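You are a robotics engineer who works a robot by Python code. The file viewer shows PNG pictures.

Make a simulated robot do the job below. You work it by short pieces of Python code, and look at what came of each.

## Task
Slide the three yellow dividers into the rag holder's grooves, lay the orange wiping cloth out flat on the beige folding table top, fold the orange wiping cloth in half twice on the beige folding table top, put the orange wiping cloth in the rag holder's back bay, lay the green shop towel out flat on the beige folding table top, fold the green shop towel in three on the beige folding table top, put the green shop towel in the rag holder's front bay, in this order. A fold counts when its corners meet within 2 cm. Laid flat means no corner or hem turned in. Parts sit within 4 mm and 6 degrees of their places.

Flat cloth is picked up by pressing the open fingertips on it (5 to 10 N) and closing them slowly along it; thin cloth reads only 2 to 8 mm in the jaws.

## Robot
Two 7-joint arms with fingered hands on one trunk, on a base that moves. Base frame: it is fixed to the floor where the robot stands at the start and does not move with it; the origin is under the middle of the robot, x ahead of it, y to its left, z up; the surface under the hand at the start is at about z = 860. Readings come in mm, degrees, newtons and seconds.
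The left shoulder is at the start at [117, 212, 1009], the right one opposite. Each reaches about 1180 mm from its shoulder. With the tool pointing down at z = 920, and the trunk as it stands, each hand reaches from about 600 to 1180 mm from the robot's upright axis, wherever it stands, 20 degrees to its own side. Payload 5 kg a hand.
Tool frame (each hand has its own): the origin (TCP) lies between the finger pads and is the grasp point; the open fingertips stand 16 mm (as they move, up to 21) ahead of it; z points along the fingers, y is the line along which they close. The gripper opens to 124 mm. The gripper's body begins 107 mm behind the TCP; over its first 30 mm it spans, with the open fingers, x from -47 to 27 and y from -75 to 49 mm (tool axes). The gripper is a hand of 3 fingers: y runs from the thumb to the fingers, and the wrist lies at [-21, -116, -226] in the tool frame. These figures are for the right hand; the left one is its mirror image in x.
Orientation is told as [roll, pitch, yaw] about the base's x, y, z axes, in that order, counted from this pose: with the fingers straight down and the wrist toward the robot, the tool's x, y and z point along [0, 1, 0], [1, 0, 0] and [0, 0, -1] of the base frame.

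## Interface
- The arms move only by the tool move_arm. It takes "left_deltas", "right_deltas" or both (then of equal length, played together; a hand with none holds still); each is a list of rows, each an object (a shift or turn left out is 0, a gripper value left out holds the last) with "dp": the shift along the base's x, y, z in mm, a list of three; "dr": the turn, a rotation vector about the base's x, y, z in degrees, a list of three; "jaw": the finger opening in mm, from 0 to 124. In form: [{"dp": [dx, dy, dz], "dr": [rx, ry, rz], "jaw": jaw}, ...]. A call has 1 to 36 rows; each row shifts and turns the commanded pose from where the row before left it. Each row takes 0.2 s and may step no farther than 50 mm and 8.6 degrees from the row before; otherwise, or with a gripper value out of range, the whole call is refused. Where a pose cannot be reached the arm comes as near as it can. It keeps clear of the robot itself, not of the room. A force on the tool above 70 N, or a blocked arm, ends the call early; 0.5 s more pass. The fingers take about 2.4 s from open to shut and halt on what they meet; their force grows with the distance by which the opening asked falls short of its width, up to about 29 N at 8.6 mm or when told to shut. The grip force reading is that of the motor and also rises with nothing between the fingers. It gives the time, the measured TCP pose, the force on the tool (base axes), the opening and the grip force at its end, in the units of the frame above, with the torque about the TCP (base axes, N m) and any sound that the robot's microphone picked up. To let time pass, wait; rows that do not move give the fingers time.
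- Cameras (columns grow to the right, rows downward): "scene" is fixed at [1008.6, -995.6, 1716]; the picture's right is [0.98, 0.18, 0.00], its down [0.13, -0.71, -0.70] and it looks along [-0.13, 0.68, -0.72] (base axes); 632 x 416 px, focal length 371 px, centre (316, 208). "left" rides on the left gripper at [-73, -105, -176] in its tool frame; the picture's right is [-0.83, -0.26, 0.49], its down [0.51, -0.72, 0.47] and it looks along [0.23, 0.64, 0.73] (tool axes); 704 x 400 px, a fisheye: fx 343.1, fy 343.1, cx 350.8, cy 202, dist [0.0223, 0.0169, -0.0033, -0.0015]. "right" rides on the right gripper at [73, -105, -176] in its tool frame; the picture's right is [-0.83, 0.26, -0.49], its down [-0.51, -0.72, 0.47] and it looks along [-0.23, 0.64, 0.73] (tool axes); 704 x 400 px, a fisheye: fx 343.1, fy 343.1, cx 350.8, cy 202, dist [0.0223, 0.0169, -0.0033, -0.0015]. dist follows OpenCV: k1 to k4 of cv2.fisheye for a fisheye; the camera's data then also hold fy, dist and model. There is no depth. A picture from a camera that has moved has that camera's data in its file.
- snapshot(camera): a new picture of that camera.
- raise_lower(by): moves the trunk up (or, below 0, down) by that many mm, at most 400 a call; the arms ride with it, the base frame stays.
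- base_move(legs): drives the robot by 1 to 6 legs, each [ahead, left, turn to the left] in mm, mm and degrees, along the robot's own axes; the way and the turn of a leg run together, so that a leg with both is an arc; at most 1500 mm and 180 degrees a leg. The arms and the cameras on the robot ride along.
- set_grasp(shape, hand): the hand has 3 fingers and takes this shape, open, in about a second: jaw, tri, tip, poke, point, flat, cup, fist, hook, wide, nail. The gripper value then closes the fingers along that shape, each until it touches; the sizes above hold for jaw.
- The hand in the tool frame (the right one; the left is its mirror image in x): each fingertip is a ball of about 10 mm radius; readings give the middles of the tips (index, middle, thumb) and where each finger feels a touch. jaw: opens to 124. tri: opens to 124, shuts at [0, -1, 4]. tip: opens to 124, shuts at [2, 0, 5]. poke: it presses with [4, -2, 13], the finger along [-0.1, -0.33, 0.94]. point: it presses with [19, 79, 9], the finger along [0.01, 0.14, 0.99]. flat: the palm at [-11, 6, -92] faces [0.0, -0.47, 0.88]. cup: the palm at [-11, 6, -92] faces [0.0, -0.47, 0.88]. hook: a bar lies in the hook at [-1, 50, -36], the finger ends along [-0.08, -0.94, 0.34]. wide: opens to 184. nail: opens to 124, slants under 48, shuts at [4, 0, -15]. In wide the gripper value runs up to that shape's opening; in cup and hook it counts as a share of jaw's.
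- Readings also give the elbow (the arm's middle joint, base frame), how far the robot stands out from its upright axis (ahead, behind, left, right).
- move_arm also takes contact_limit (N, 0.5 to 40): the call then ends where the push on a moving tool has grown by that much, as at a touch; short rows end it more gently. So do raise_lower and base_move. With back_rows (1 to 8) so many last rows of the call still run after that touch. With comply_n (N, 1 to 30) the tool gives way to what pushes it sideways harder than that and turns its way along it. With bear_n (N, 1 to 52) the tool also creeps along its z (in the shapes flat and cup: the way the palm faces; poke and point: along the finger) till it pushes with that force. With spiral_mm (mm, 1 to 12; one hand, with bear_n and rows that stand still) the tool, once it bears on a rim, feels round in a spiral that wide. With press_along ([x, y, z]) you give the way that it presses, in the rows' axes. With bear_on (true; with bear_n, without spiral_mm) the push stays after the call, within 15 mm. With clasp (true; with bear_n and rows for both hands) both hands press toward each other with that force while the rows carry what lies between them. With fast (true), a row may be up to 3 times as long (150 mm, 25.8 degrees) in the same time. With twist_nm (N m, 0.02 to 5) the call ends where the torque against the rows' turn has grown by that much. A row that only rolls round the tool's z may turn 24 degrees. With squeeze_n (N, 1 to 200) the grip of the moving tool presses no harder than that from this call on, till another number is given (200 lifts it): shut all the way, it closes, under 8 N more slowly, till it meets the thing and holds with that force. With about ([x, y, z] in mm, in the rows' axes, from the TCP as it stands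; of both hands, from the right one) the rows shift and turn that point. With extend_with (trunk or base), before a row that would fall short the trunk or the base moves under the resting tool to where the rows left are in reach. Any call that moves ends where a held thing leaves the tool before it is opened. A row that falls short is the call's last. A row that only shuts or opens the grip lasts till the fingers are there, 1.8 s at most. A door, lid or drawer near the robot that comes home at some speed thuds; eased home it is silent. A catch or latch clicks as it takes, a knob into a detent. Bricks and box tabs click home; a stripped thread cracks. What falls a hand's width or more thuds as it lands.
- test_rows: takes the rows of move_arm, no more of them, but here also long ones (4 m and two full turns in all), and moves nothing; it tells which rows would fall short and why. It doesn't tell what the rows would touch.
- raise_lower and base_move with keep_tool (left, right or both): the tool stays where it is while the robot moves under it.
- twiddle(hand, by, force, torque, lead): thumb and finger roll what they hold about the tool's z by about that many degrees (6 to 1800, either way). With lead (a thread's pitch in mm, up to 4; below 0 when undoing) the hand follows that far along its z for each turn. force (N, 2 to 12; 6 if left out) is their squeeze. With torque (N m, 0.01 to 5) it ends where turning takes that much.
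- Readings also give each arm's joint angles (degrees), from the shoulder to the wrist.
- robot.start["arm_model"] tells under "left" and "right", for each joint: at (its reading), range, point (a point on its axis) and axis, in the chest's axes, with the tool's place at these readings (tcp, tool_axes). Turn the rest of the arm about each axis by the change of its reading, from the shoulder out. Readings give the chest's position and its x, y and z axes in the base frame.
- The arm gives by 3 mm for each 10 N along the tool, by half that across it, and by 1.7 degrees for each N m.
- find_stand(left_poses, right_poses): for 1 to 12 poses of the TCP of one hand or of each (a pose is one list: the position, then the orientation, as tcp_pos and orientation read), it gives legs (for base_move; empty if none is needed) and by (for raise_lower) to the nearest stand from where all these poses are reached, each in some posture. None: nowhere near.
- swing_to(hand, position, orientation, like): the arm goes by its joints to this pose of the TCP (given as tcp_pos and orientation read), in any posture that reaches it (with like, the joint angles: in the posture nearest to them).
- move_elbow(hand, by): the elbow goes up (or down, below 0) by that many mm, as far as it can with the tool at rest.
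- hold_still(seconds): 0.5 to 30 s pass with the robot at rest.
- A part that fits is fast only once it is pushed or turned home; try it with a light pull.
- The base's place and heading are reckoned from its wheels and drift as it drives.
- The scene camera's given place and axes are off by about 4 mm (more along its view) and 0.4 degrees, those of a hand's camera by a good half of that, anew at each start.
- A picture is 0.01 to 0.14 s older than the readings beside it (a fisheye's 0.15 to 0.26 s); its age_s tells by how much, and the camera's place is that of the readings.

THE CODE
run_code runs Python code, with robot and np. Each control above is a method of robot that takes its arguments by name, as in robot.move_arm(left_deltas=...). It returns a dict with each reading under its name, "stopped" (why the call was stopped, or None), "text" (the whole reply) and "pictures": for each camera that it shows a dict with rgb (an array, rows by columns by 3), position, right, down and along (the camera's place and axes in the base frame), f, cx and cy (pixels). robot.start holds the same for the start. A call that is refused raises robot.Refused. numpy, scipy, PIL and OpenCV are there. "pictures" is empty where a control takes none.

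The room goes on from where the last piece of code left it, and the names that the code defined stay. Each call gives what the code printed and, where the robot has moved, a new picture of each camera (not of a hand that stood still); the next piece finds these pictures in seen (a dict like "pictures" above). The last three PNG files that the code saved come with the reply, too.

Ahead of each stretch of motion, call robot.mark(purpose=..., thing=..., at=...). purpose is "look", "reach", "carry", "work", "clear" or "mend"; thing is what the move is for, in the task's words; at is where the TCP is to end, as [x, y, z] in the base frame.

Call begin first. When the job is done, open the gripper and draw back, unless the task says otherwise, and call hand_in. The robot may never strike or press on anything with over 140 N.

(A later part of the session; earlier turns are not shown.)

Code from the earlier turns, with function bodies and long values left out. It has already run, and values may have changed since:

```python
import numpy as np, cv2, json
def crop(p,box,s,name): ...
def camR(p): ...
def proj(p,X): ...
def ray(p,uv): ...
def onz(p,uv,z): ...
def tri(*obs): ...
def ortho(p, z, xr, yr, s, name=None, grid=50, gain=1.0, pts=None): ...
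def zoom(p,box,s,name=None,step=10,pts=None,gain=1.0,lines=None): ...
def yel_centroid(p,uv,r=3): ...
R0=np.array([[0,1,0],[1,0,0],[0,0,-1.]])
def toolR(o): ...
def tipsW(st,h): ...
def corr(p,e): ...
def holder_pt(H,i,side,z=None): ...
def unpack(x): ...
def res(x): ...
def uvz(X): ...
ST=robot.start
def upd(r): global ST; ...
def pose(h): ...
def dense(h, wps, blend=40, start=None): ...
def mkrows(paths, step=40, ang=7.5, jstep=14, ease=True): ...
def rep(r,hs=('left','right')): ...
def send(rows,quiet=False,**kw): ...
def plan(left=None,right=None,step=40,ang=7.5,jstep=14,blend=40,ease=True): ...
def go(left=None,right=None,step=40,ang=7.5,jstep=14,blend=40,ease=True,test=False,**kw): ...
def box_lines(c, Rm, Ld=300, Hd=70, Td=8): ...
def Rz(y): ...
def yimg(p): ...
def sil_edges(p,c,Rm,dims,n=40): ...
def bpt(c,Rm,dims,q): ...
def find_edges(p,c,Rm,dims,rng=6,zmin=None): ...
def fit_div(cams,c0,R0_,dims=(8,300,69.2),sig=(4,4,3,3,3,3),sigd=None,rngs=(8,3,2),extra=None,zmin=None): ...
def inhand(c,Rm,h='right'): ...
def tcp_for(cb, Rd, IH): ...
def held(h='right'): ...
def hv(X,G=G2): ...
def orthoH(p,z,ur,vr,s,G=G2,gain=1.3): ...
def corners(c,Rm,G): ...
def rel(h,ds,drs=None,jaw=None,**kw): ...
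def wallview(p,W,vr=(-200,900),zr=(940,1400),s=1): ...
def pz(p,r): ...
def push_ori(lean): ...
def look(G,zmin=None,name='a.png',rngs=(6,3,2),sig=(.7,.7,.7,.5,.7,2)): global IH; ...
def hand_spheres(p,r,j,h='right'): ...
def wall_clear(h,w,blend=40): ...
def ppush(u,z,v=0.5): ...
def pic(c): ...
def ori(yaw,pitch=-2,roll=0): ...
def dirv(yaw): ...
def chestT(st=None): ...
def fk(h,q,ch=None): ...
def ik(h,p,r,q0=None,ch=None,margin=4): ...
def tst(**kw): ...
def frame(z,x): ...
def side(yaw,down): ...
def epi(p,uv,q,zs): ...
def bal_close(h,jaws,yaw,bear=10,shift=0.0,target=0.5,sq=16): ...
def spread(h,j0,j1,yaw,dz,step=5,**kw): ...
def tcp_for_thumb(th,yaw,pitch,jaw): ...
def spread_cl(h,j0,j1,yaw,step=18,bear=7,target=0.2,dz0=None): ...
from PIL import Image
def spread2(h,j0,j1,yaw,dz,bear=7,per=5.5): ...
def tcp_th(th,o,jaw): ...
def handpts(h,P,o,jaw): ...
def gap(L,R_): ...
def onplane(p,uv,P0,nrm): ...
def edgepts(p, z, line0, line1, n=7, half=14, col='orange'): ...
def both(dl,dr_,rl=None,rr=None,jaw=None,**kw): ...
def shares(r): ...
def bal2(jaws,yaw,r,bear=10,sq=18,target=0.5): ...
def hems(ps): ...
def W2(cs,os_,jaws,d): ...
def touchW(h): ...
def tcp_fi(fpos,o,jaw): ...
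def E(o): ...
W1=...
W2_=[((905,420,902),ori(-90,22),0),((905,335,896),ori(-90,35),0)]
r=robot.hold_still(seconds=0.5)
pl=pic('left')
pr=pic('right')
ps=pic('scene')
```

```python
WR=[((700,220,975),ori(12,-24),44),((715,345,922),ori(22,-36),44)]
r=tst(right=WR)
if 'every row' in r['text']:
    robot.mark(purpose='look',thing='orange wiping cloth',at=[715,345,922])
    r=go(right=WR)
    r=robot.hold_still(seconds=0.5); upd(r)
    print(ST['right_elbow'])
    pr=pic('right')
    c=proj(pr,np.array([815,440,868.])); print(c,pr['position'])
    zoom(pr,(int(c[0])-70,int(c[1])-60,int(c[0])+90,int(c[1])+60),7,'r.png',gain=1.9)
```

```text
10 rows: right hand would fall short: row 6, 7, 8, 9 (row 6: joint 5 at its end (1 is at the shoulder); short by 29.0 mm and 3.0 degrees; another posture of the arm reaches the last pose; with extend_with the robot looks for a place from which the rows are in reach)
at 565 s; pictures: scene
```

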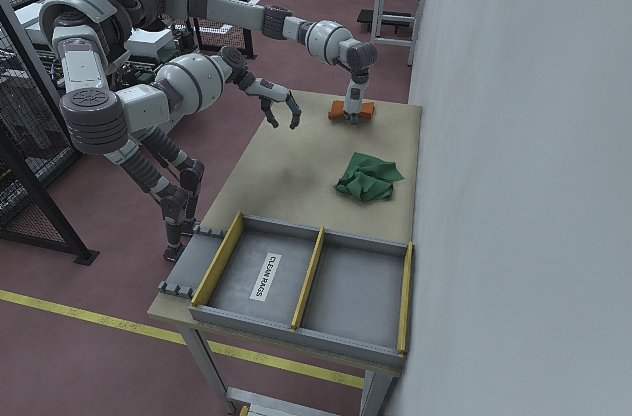

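```python
def campos(h,P,o):
    M=o.as_matrix()@R0; s=1 if h=='right' else -1
    return np.array(P,float)+M@np.array([73*s,-105,-176.])
tgt=np.array([815,465,866.])
for P,o in [((720,300,915),ori(35,-28,0)),((720,300,915),ori(30,-20,-20)),((720,300,915),ori(40,-35,0)),((730,320,910),ori(25,-22,0)),((720,260,915),ori(40,-40,-10)),((720,300,915),ori(20,-15,-30))]:
    c=campos('right',P,o); d=c-tgt
    print(P,o.as_euler('xyz',degrees=True).round(),c.round(),'elev %.0f'%np.degrees(np.arctan2(d[2],np.hypot(d[0],d[1]))),'dist %.0f'%np.linalg.norm(d))
    r=tst(right=[((710,180,965),E((o*pose('right')[1].inv())).__pow__(0.55)*pose('right')[1],44),(P,o,44)])
```

```text
(720, 300, 915) [  0. -28.  35.] [ 535.  259. 1021.] elev 24 dist 381
9 rows: right hand would fall short: row 6, 7, 8, 9 (row 6: joint 5 at its end (1 is at the shoulder); short by 19.0 mm and 3.0 degrees; another posture of the arm reaches the last pose; with extend_with the robot looks for a place from which the rows are in reach)
(720, 300, 915) [-20. -20.  30.] [ 529.  338. 1011.] elev 25 dist 345
9 rows: every row is in reach
(720, 300, 915) [ -0. -35.  40.] [530. 236. 999.] elev 20 dist 389
9 rows: right hand would fall short: row 5, 6 (row 5: joint 5 at its end (1 is at the shoulder); short by 19.0 mm and 3.0 degrees; another posture of the arm reaches the last pose; with extend_with the robot looks for a place from which the rows are in reach)
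(730, 320, 910) [  0. -22.  25.] [ 551.  317. 1034.] elev 29 dist 346
9 rows: right hand would fall short: row 7, 8, 9 (row 7: joint 5 at its end (1 is at the shoulder); short by 15.0 mm and 1.0 degrees; another posture of the arm reaches the last pose; with extend_with the robot looks for a place from which the rows are in reach)
(720, 260, 915) [-10. -40.  40.] [513. 220. 971.] elev 15 dist 402
8 rows: right hand would fall short: row 4, 5, 6, 7, 8 (row 4: joint 5 at its end (1 is at the shoulder); short by 37.0 mm and 7.0 degrees; another posture of the arm reaches the last pose; with extend_with the robot looks for a place from which the rows are in reach)
(720, 300, 915) [-30. -15.  20.] [ 545.  397. 1000.] elev 26 dist 309
9 rows: every row is in reach
at 565 s; pictures: scene
```

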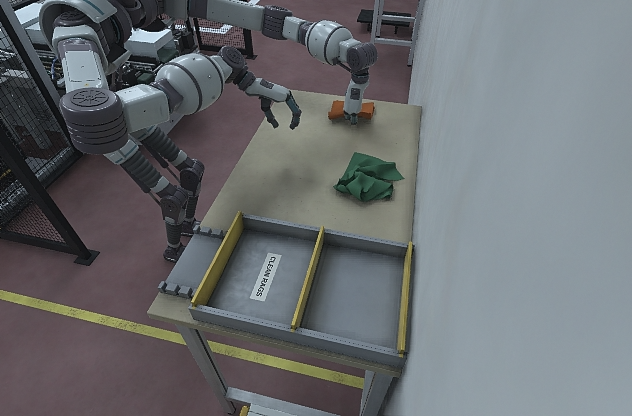

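```python
def fakecam(h,P,o,base):
    M=o.as_matrix()@R0; s=1 if h=='right' else -1
    q=dict(base); q['position']=campos(h,P,o)
    if h=='right': rr,dd,aa=[-0.83,0.26,-0.49],[-0.51,-0.72,0.47],[-0.23,0.64,0.73]
    else: rr,dd,aa=[-0.83,-0.26,0.49],[0.51,-0.72,0.47],[0.23,0.64,0.73]
    q['right'],q['down'],q['along']=M@np.array(rr),M@np.array(dd),M@np.array(aa); return q
for P,o in [((720,300,910),ori(30,-20,-20)),((740,340,905),ori(30,-22,-30)),((740,350,905),ori(35,-25,-35)),((730,360,905),ori(25,-28,-35)),((740,330,905),ori(45,-22,-35))]:
    c=campos('right',P,o); d=c-tgt; q=fakecam('right',P,o,pr)
    print(P,c.round(),'elev %.0f'%np.degrees(np.arctan2(d[2],np.hypot(d[0],d[1]))),'dist %.0f'%np.linalg.norm(d),proj(q,tgt))
    r=tst(right=[((710,180,965),(o*pose('right')[1].inv())**0.6*pose('right')[1],44),(P,o,44)])
```

```text
(720, 300, 910) [ 529.  338. 1006.] elev 24 dist 343 [255.1 108.4]
9 rows: every row is in reach
(740, 340, 905) [542. 401. 973.] elev 21 dist 300 [262.8 125.9]
10 rows: every row is in reach
(740, 350, 905) [534. 402. 953.] elev 17 dist 300 [268.1 139.7]
10 rows: every row is in reach
(730, 360, 905) [535. 446. 946.] elev 16 dist 292 [256.1 140.1]
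10 rows: every row is in reach
(740, 330, 905) [530. 348. 961.] elev 17 dist 322 [281.9 132. ]
10 rows: every row is in reach
at 565 s; pictures: scene
```

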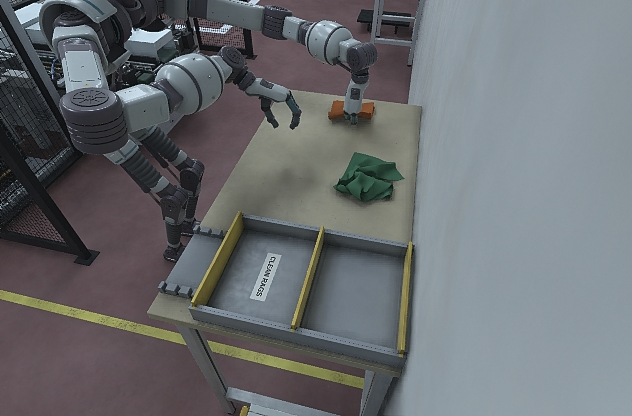

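```python
o=ori(33,-24,-33); P=(738,345,910)
WR=[((710,180,970),(o*pose('right')[1].inv())**0.6*pose('right')[1],44),(P,o,44)]
r=tst(right=WR)
if 'every row' in r['text']:
    robot.mark(purpose='look',thing='orange wiping cloth',at=list(P))
    r=go(right=WR)
    r=robot.hold_still(seconds=0.5); upd(r)
    print(ST['right_elbow'],ST['right_joint angles'])
    pr=pic('right')
    c=proj(pr,np.array([815,440,868.])); print(c,pr['position'])
    zoom(pr,(int(c[0])-70,int(c[1])-60,int(c[0])+90,int(c[1])+70),7,'r.png',gain=1.9)
```

```text
10 rows: every row is in reach
right [737.4, 346.4, 909.8] [-32.9, -24.1, 32.9] F [-1.2, -0.7, -0.7] T [0.0, -0.02, 0.02] w 42.7 g 0.0
  | right joints allow a turn about the tool's z of: [100.0, -80.0]
[583.9, -31.4, 1289.5] [120.7, 7.1, -124.2, 111.3, -164.1, 86.1, -87.9]
[272.7 159.9] [533.7 399.2 967.1]
at 568 s; pictures: scene, right, r.png
```

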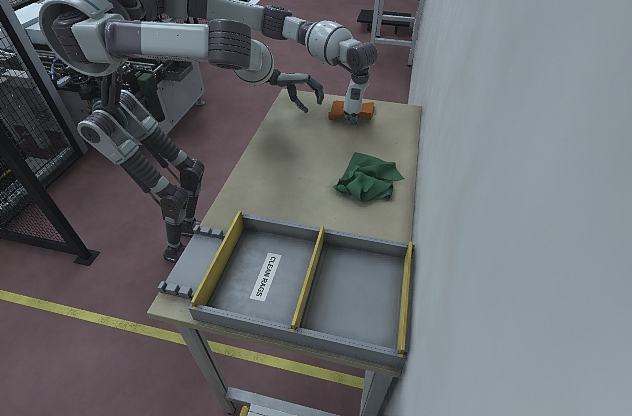

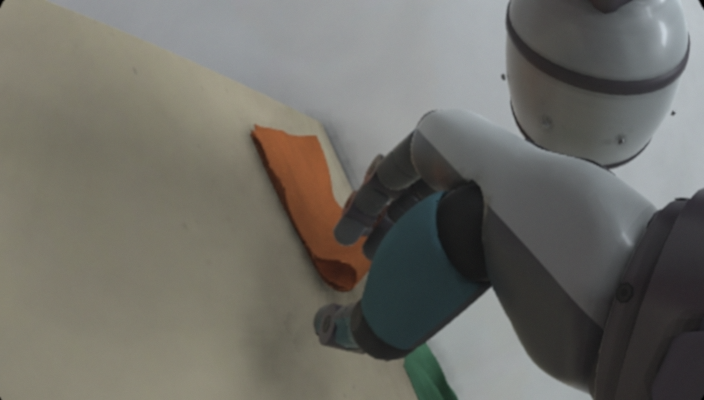

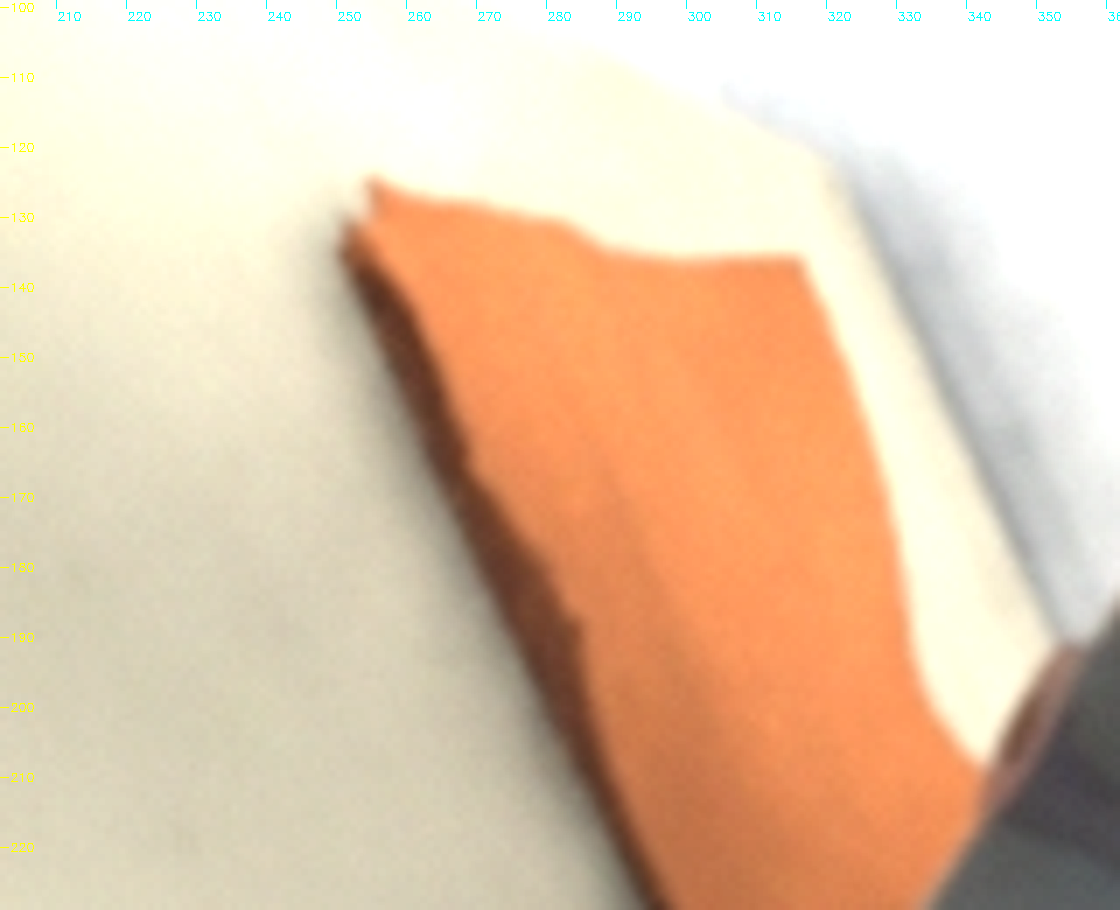

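```python
for uv in [(250,135),(262,160),(280,200),(296,228)]: print(uv,onz(pr,uv,861.5),onz(pr,uv,864))
print(tri((pr,(251,129.5)),(pl,(567,359))),tri((pr,(255,124)),(pl,(555,376))))
ims=[pic('right')['rgb'].astype(float) for i in range(4)]
q=dict(pr); q['rgb']=np.clip(255*(np.mean(ims,0)/255)**0.7,0,255).astype(np.uint8)
zoom(q,(238,115,298,195),13,'r.png',gain=1.4,step=5)
zoom(q,(280,220,380,300),11,'r2.png',gain=1.4,step=5)
```

```text
(250, 135) [806.7 467.3 861.5] [800.2 465.7 864. ]
(262, 160) [808.2 443.3 861.5] [801.7 442.3 864. ]
(280, 200) [806.9 405.7 861.5] [800.4 405.5 864. ]
(296, 228) [812.4 378.  861.5] [805.8 378.5 864. ]
(array([810.2, 473.6, 864.1]), [2.1, 2.4]) (array([823.5, 480.4, 865.2]), [2.9, 3.4])
at 568 s; pictures: r.png, r2.png
```

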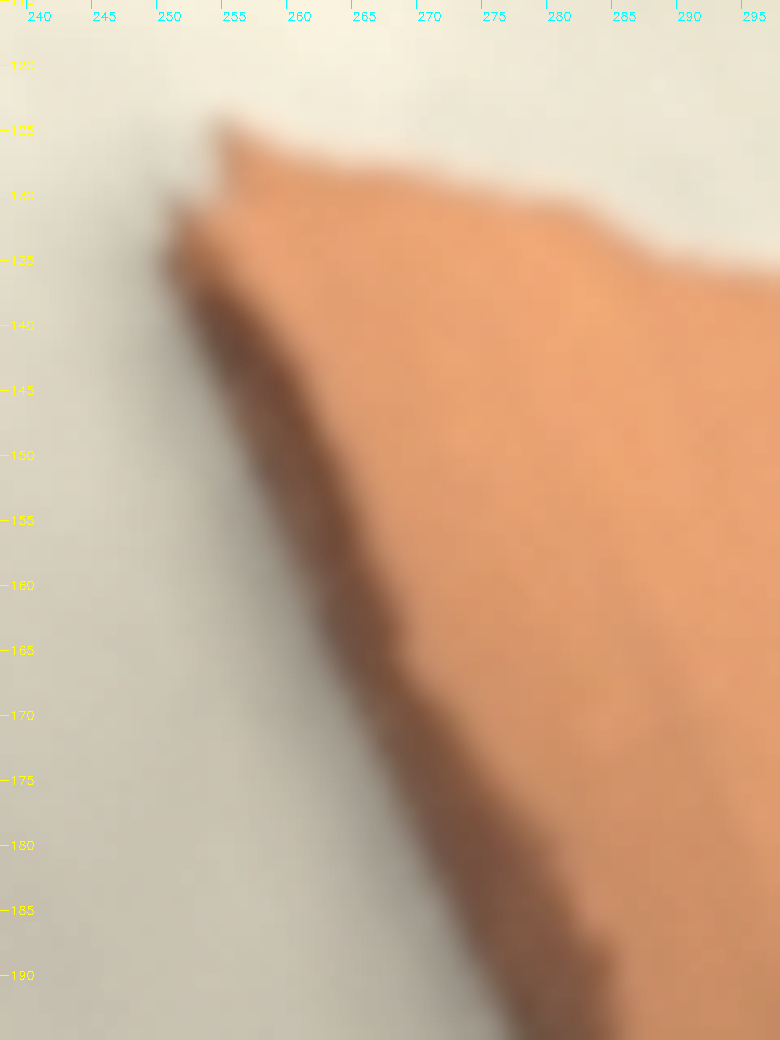

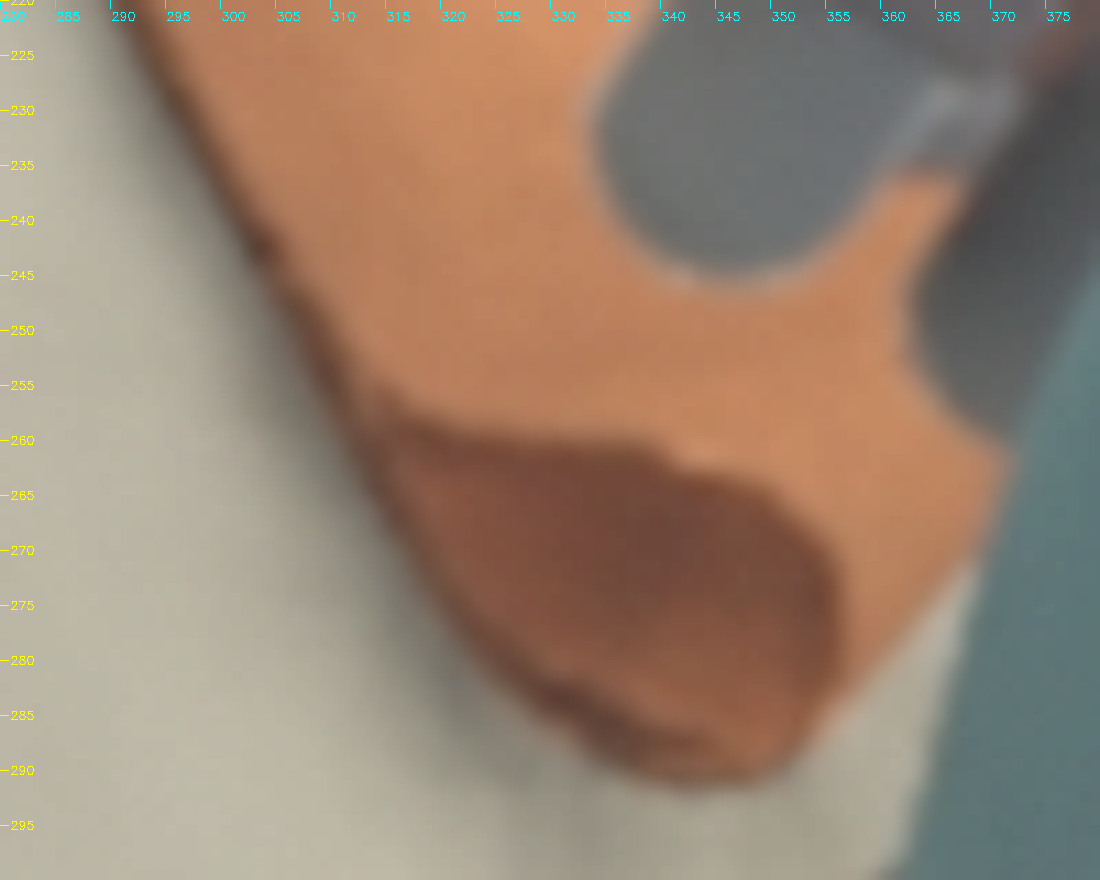

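```python
W_=[((905,327,889),ori(-90,40),0),((905,324,890),ori(-90,40),14),((905,316,894),ori(-90,39),30),((905,285,895),ori(-90,36),36),((905,262,900),ori(-90,30),40),((905,255,945),ori(-90,22),44)]
r=tst(left=W_,step=14,jstep=8)
if 'every row' in r['text']:
    robot.mark(purpose='clear',thing='orange wiping cloth',at=[905,255,945])
    r=go(left=W_,step=14,jstep=7,blend=12)
    r=robot.hold_still(seconds=1.0); upd(r)
    pl=pic('left'); pr=pic('right'); ps=pic('scene')
    zoom(pr,(230,110,390,320),4.5,'r.png',gain=1.6)
    ortho(ps,870,(770,1050),(200,560),3,'s.png',grid=20,gain=1.3)
    ortho(pl,870,(770,1050),(200,560),3,'l.png',grid=20,gain=1.5)
```

```text
13 rows: every row is in reach
left [904.3, 253.2, 944.5] [-0.3, 22.1, -90.0] F [0.5, -0.5, -0.1] T [-0.04, 0.02, -0.02] w 42.1 g 0.0
  | left joints allow a turn about the tool's z of: [40.0, -190.0]
at 572 s; pictures: scene, left, r.png, s.png, l.png
```

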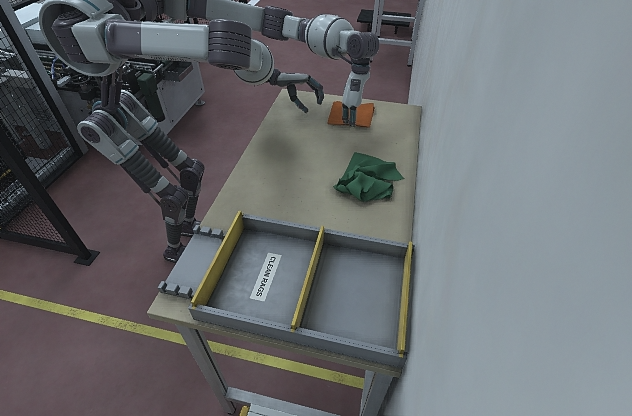

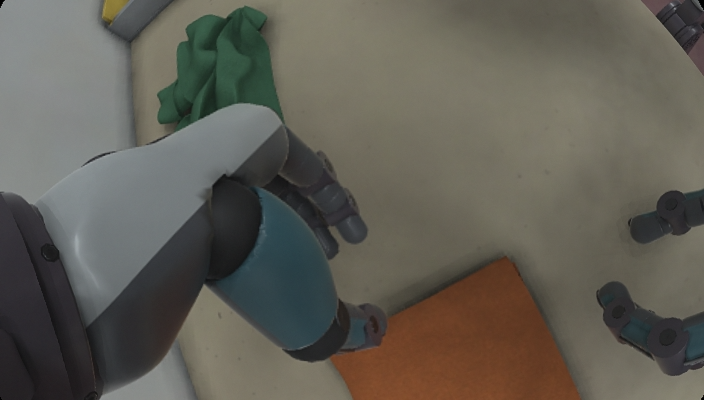

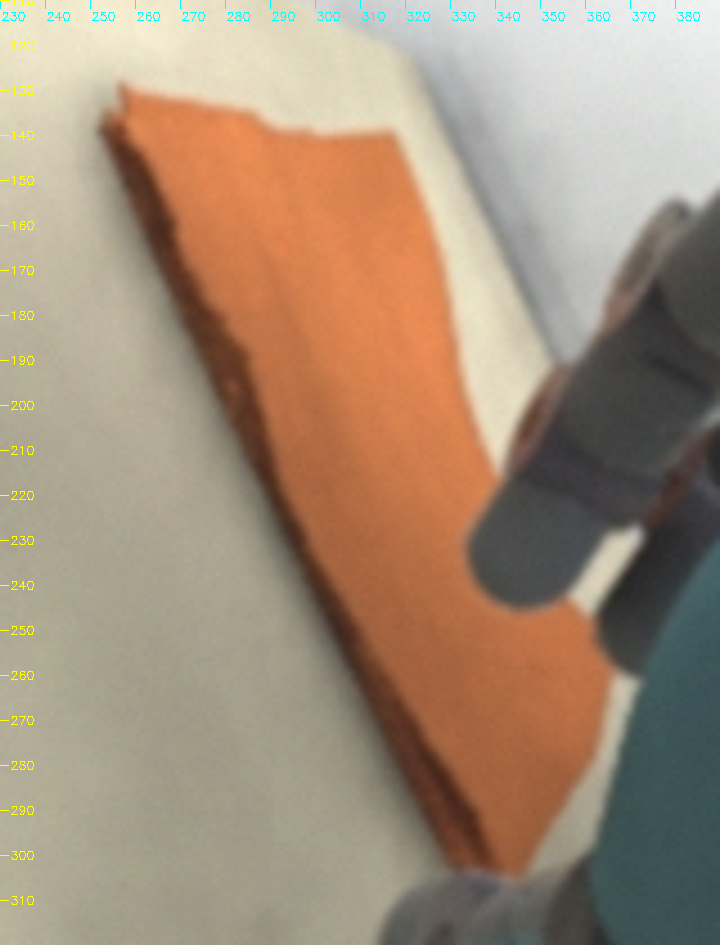

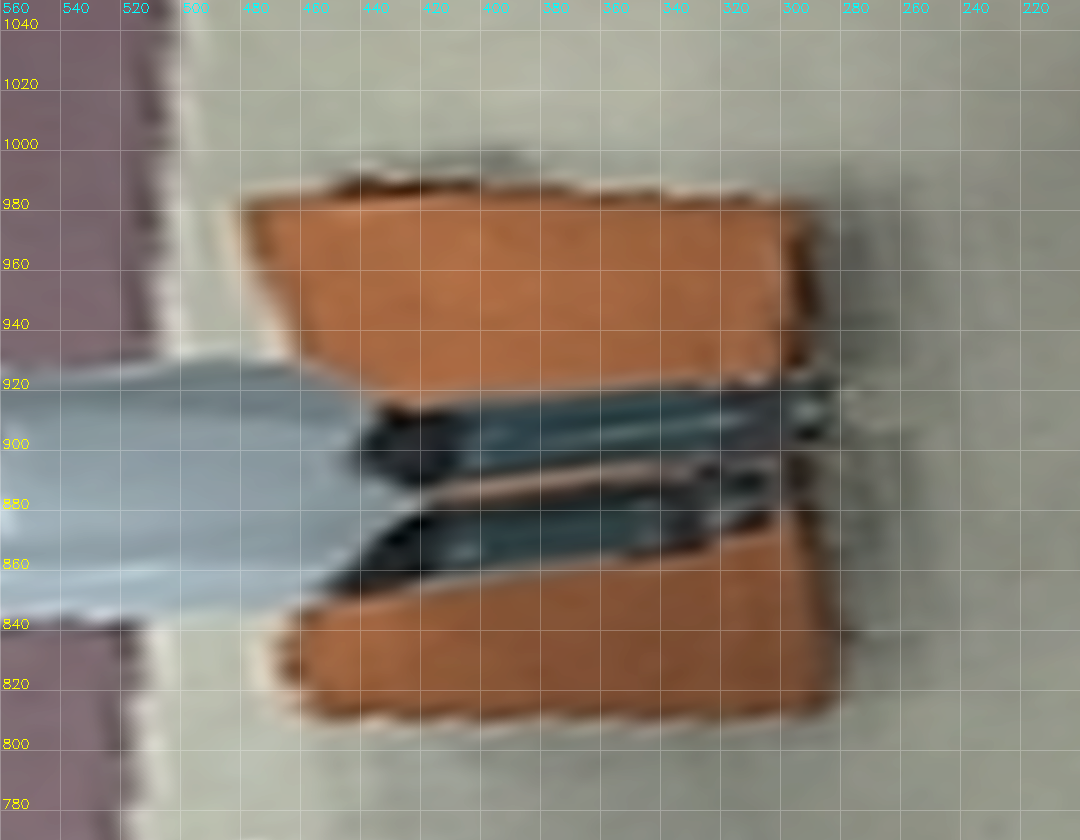

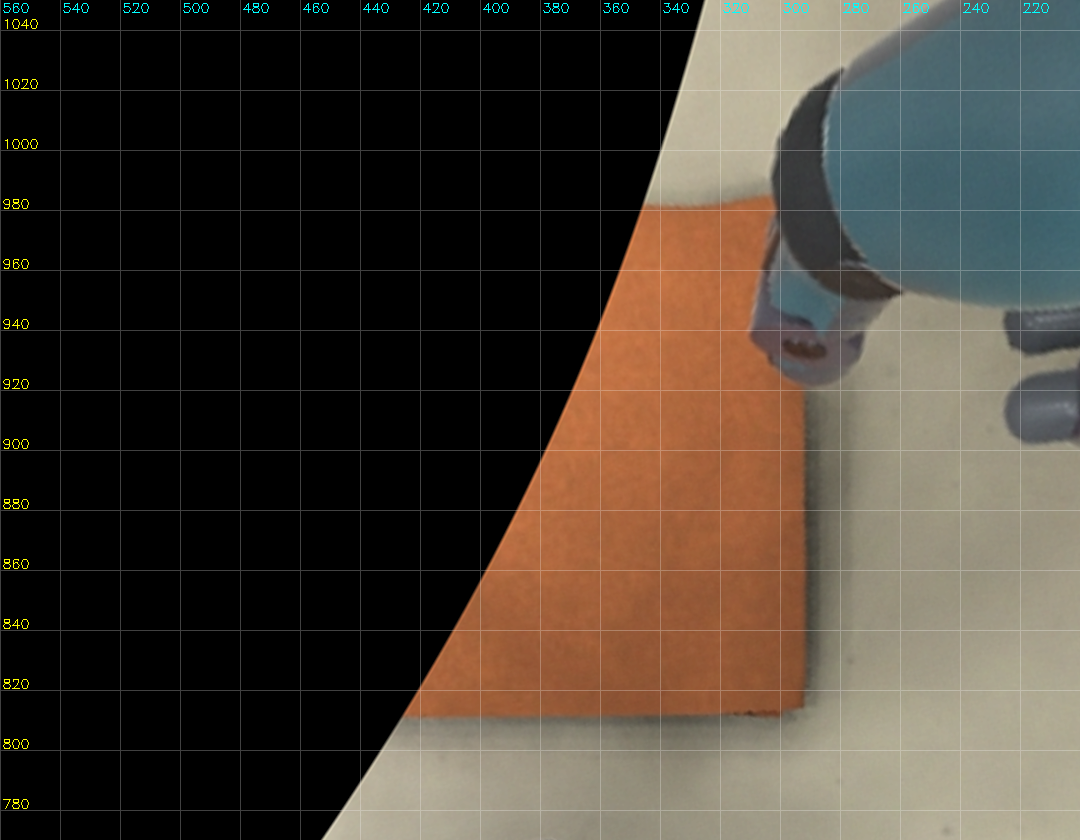

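```python
ims=[pic('right')['rgb'].astype(float) for i in range(6)]
q=dict(pr); q['rgb']=np.clip(255*(np.mean(ims,0)/255)**0.7,0,255).astype(np.uint8)
zoom(q,(243,120,303,220),10,'r.png',gain=1.5,step=5)
print(onz(pr,(282,196),866),onz(pr,(252,138),862),onz(pr,(253,133.5),868),onz(pr,(257,127.5),868))
tgt=np.array([825,460,866.])
for P,o in [((770,545,905),ori(-50,-25,30)),((790,530,905),ori(-55,-22,35)),((800,530,900),ori(-70,-25,35)),((780,500,905),ori(-45,-22,38))]:
    c=campos('left',P,o); d=c-tgt; q=fakecam('left',P,o,pl)
    print(P,c.round(),'elev %.0f'%np.degrees(np.arctan2(d[2],np.hypot(d[0],d[1]))),'dist %.0f'%np.linalg.norm(d),proj(q,tgt),proj(q,np.array([985,465,870.])))
    r=tst(left=[((870,420,975),(o*pose('left')[1].inv())**0.5*pose('left')[1],44),(P,o,44)],right=[((715,170,985),ori(15,-15,-12),44),((700,40,1020),ori(0,-8),44)])
```

```text
[803.8 407.7 866. ] [807.2 464.1 862. ] [797.9 464.9 868. ] [813.1 471.6 868. ]
(770, 545, 905) [561. 558. 966.] elev 20 dist 298 [408.8 195.3] [349.9 216.8]
11 rows: every row is in reach
(790, 530, 905) [581. 549. 961.] elev 20 dist 277 [407.2 203.9] [347.4 231.7]
11 rows: every row is in reach
(800, 530, 900) [602. 605. 948.] elev 17 dist 279 [399.5 216.6] [335.8 271.9]
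11 rows: every row is in reach
(780, 500, 905) [569. 476. 953.] elev 19 dist 271 [400.6 228.3] [354.6 225.6]
12 rows: every row is in reach
at 572 s; pictures: scene, r.png
```

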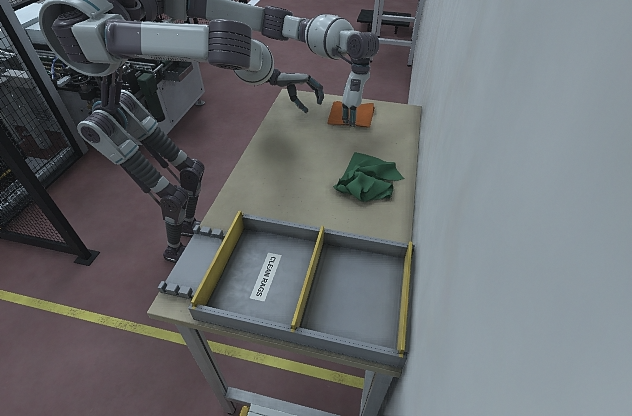

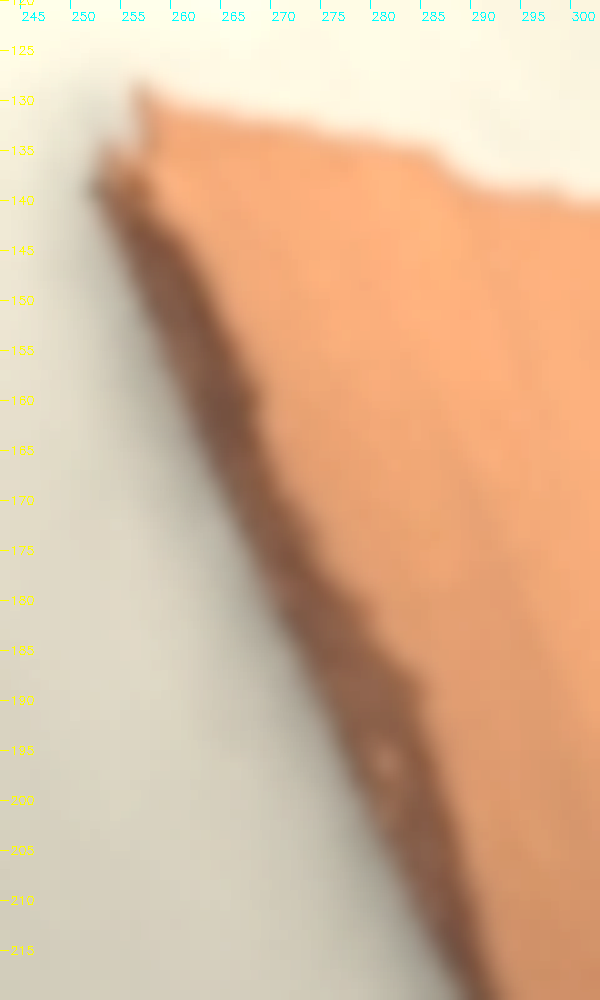

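```python
P,o=(890,560,900),ori(-58,-24,34)
c=campos('left',P,o); d=c-tgt; q=fakecam('left',P,o,pl)
print(P,c.round(),'elev %.0f'%np.degrees(np.arctan2(d[2],np.hypot(d[0],d[1]))),'dist %.0f'%np.linalg.norm(d),proj(q,tgt),proj(q,np.array([985,465,870.])),proj(q,np.array([812,400,866.])))
WL=[((900,420,965),(o*pose('left')[1].inv())**0.55*pose('left')[1],44),(P,o,44)]
WR=[((715,170,985),ori(15,-15,-12),44),((700,40,1020),ori(0,-10),44)]
r=tst(left=WL,right=WR)
if 'every row' in r['text']:
    robot.mark(purpose='look',thing='orange wiping cloth',at=list(P))
    r=go(left=WL,right=WR)
    r=robot.hold_still(seconds=0.5); upd(r)
    print(ST['left_elbow'])
    pl=pic('left'); pr=pic('right'); ps=pic('scene')
    q=dict(pl); q['rgb']=np.clip(255*(np.mean([pic('left')['rgb'].astype(float) for i in range(4)],0)/255)**0.7,0,255).astype(np.uint8)
    c=proj(pl,tgt)
    zoom(q,(int(c[0])-120,int(c[1])-90,int(c[0])+90,int(c[1])+60),5.5,'l.png',gain=1.3)
    ortho(pr,868,(770,1050),(250,560),3,'r.png',grid=20,gain=1.5)
```

```text
(890, 560, 900) [682. 593. 953.] elev 24 dist 214 [483.2 123.3] [379.2 198.3] [503.1  47.7]
11 rows: every row is in reach
left [890.1, 559.6, 901.2] [34.2, -24.2, -58.0] F [0.9, 0.4, 0.0] T [-0.01, -0.03, 0.0] w 42.6 g 0.0
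right [700.1, 39.0, 1017.9] [0.0, -10.2, -0.1] F [-0.4, -0.1, -0.2] T [-0.01, 0.01, 0.02] w 42.7 g 0.1
  | left joints allow a turn about the tool's z of: [220.0, 0.0] / right joints allow a turn about the tool's z of: [290.0, -50.0]
[286.1, 816.0, 1071.1]
at 575 s; pictures: scene, right, left, l.png, r.png
```

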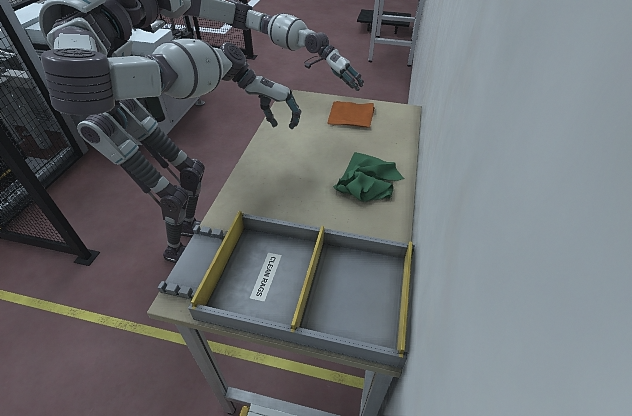

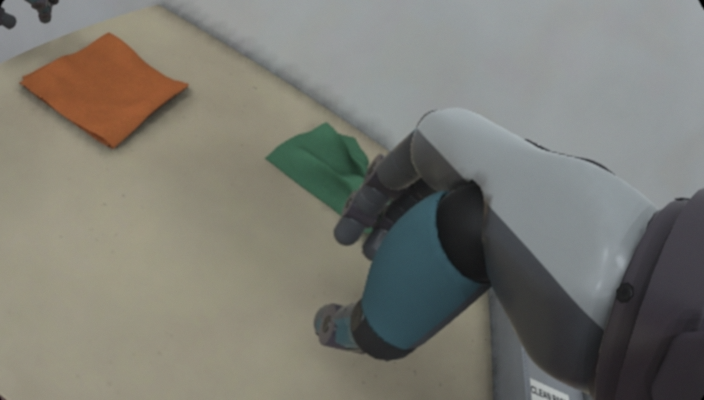

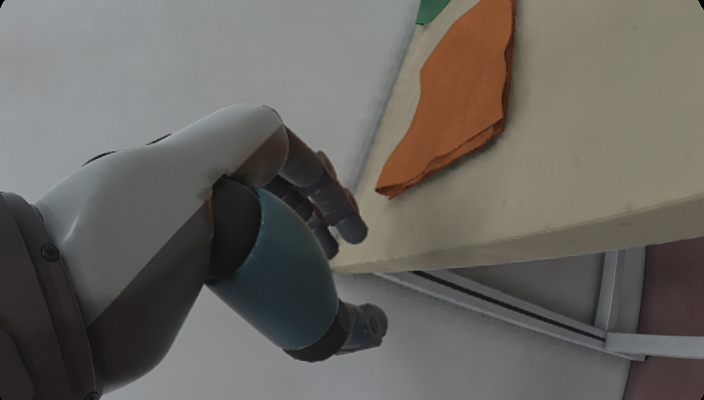

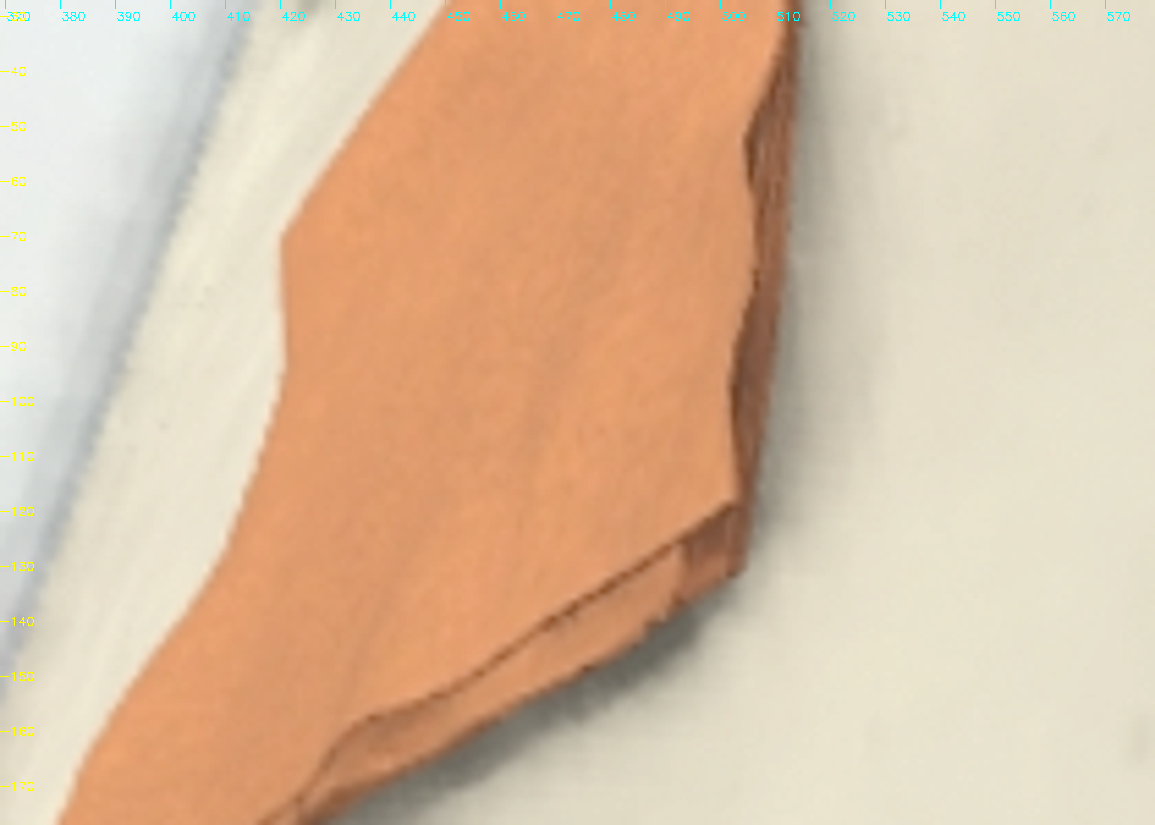

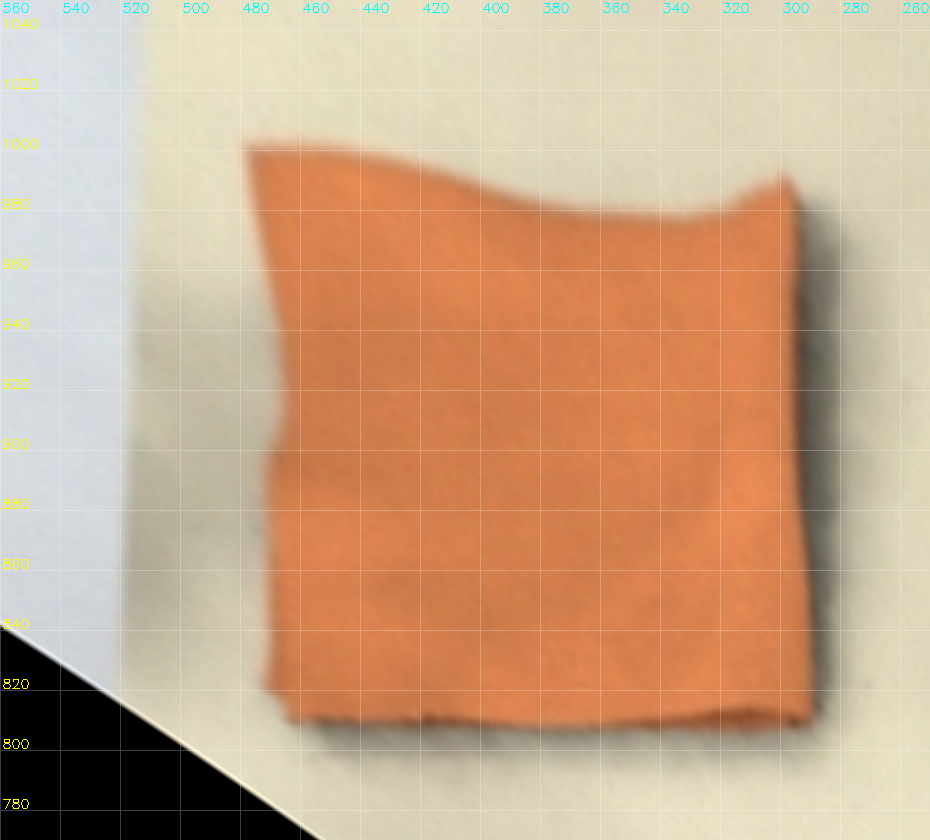

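```python
zoom(q,(470,95,520,155),17,'l.png',gain=1.4,step=5)
zoom(q,(365,155,435,210),15,'l2.png',gain=1.5,step=5)
print(tri((pl,(502.5,118)),(pr,(21,83))))
zoom(pr,(10,65,50,105),16,'r.png',gain=1.5,step=5)
for uv,zs in [((502.5,118),(868,871)),((493,136),(866,869)),((504,131),(861,863))]: print(uv,[onz(pl,uv,z) for z in zs])
```

```text
(array([813.6, 466.3, 864.6]), [0.1, 0.1])
(502.5, 118) [array([808.7, 471.2, 868. ]), array([804.4, 475.6, 871. ])]
(493, 136) [array([818.6, 477.2, 866. ]), array([814. , 481.3, 869. ])]
(504, 131) [array([815.8, 472.2, 861. ]), array([813. , 474.9, 863. ])]
at 575 s; pictures: l.png, l2.png, r.png
```

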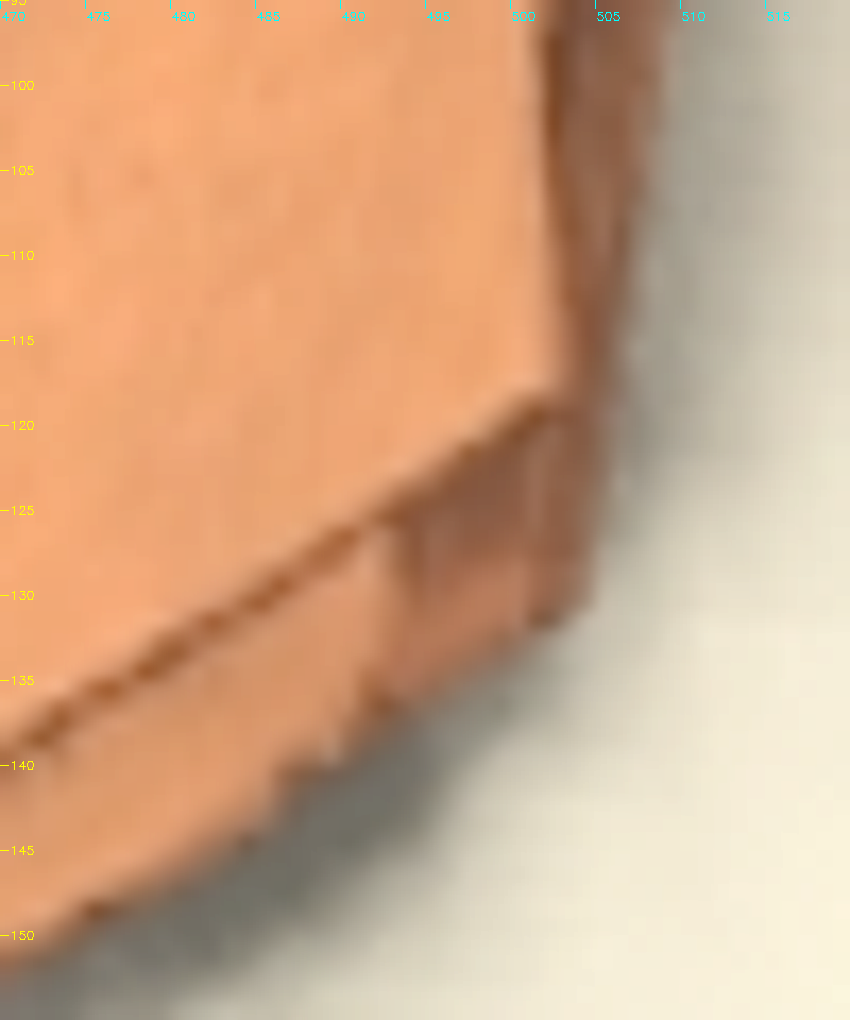

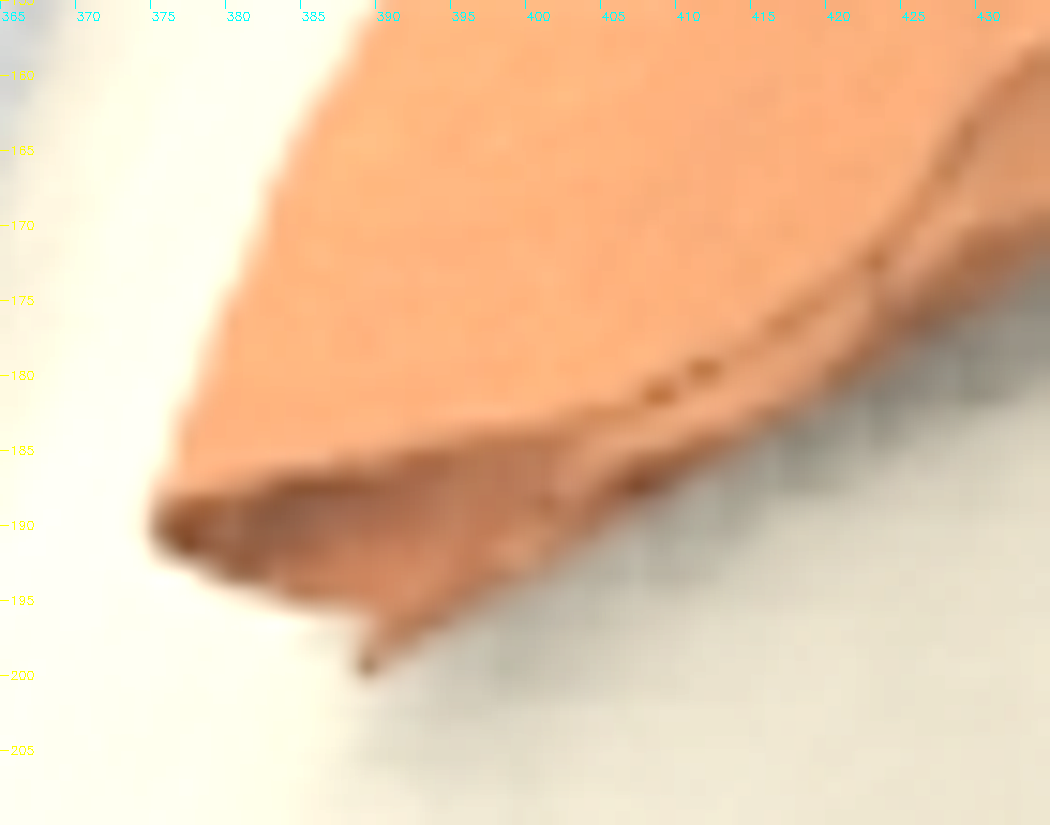

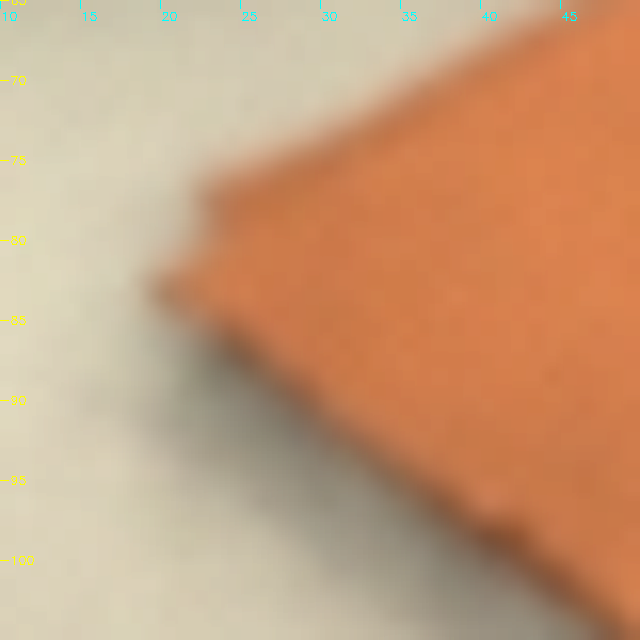

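```python
for uv in [(420.5,70),(430,55),(440,41),(450,28)]:
    print(uv,[onplane(pl,uv,np.array([0,y,0.]),np.array([0,1,0.])).round() for y in (294,300)])
zoom(pr,(90,70,200,160),9,'r.png',gain=1.6,step=5)
zoom(ps,(322,95,382,135),16,'s.png',gain=1.4,step=5)
print('fence foot',onz(ps,(87,258),0),onz(ps,(75,258),0),'yellow line',onz(ps,(0,293),0),onz(ps,(200,345),0))
print(ST['robot x, y, heading'],ST['stands out'],ST['chest position'])
def eul(o): return [float(v) for v in o.as_euler('xyz',degrees=True)]
poses=[[1018,-250,1075]+eul(ori(-92.7,0)),[1018,-320,960]+eul(ori(-92.7,5)),[1008,-500,900]+eul(ori(-92.7,35)),[1008,-530,905]+eul(ori(-92.7,20))]
r=robot.find_stand(left_poses=poses); print(r['text'] if isinstance(r,dict) else r)
Image.fromarray(ps['rgb']).resize((1264,832)).save('full.png')
```

```text
(420.5, 70) [array([984., 294., 872.]), array([978., 300., 874.])]
(430, 55) [array([955., 294., 874.]), array([950., 300., 876.])]
(440, 41) [array([929., 294., 875.]), array([924., 300., 877.])]
(450, 28) [array([907., 294., 876.]), array([902., 300., 877.])]
fence foot [-497.8    3.9    0. ] [-564.3   -8.8    0. ] yellow line [-807.7 -284.8    0. ] [ 330.8 -351.5    0. ]
[36.7, 205.2, 0.4] [899.0, 260.0, 702.0, 674.0] [88.0, 205.0, 1272.1]
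legs: [[300.0, -525.0, 0.0]]
by: -100.0
at 575 s; pictures: scene, r.png, s.png, full.png
```

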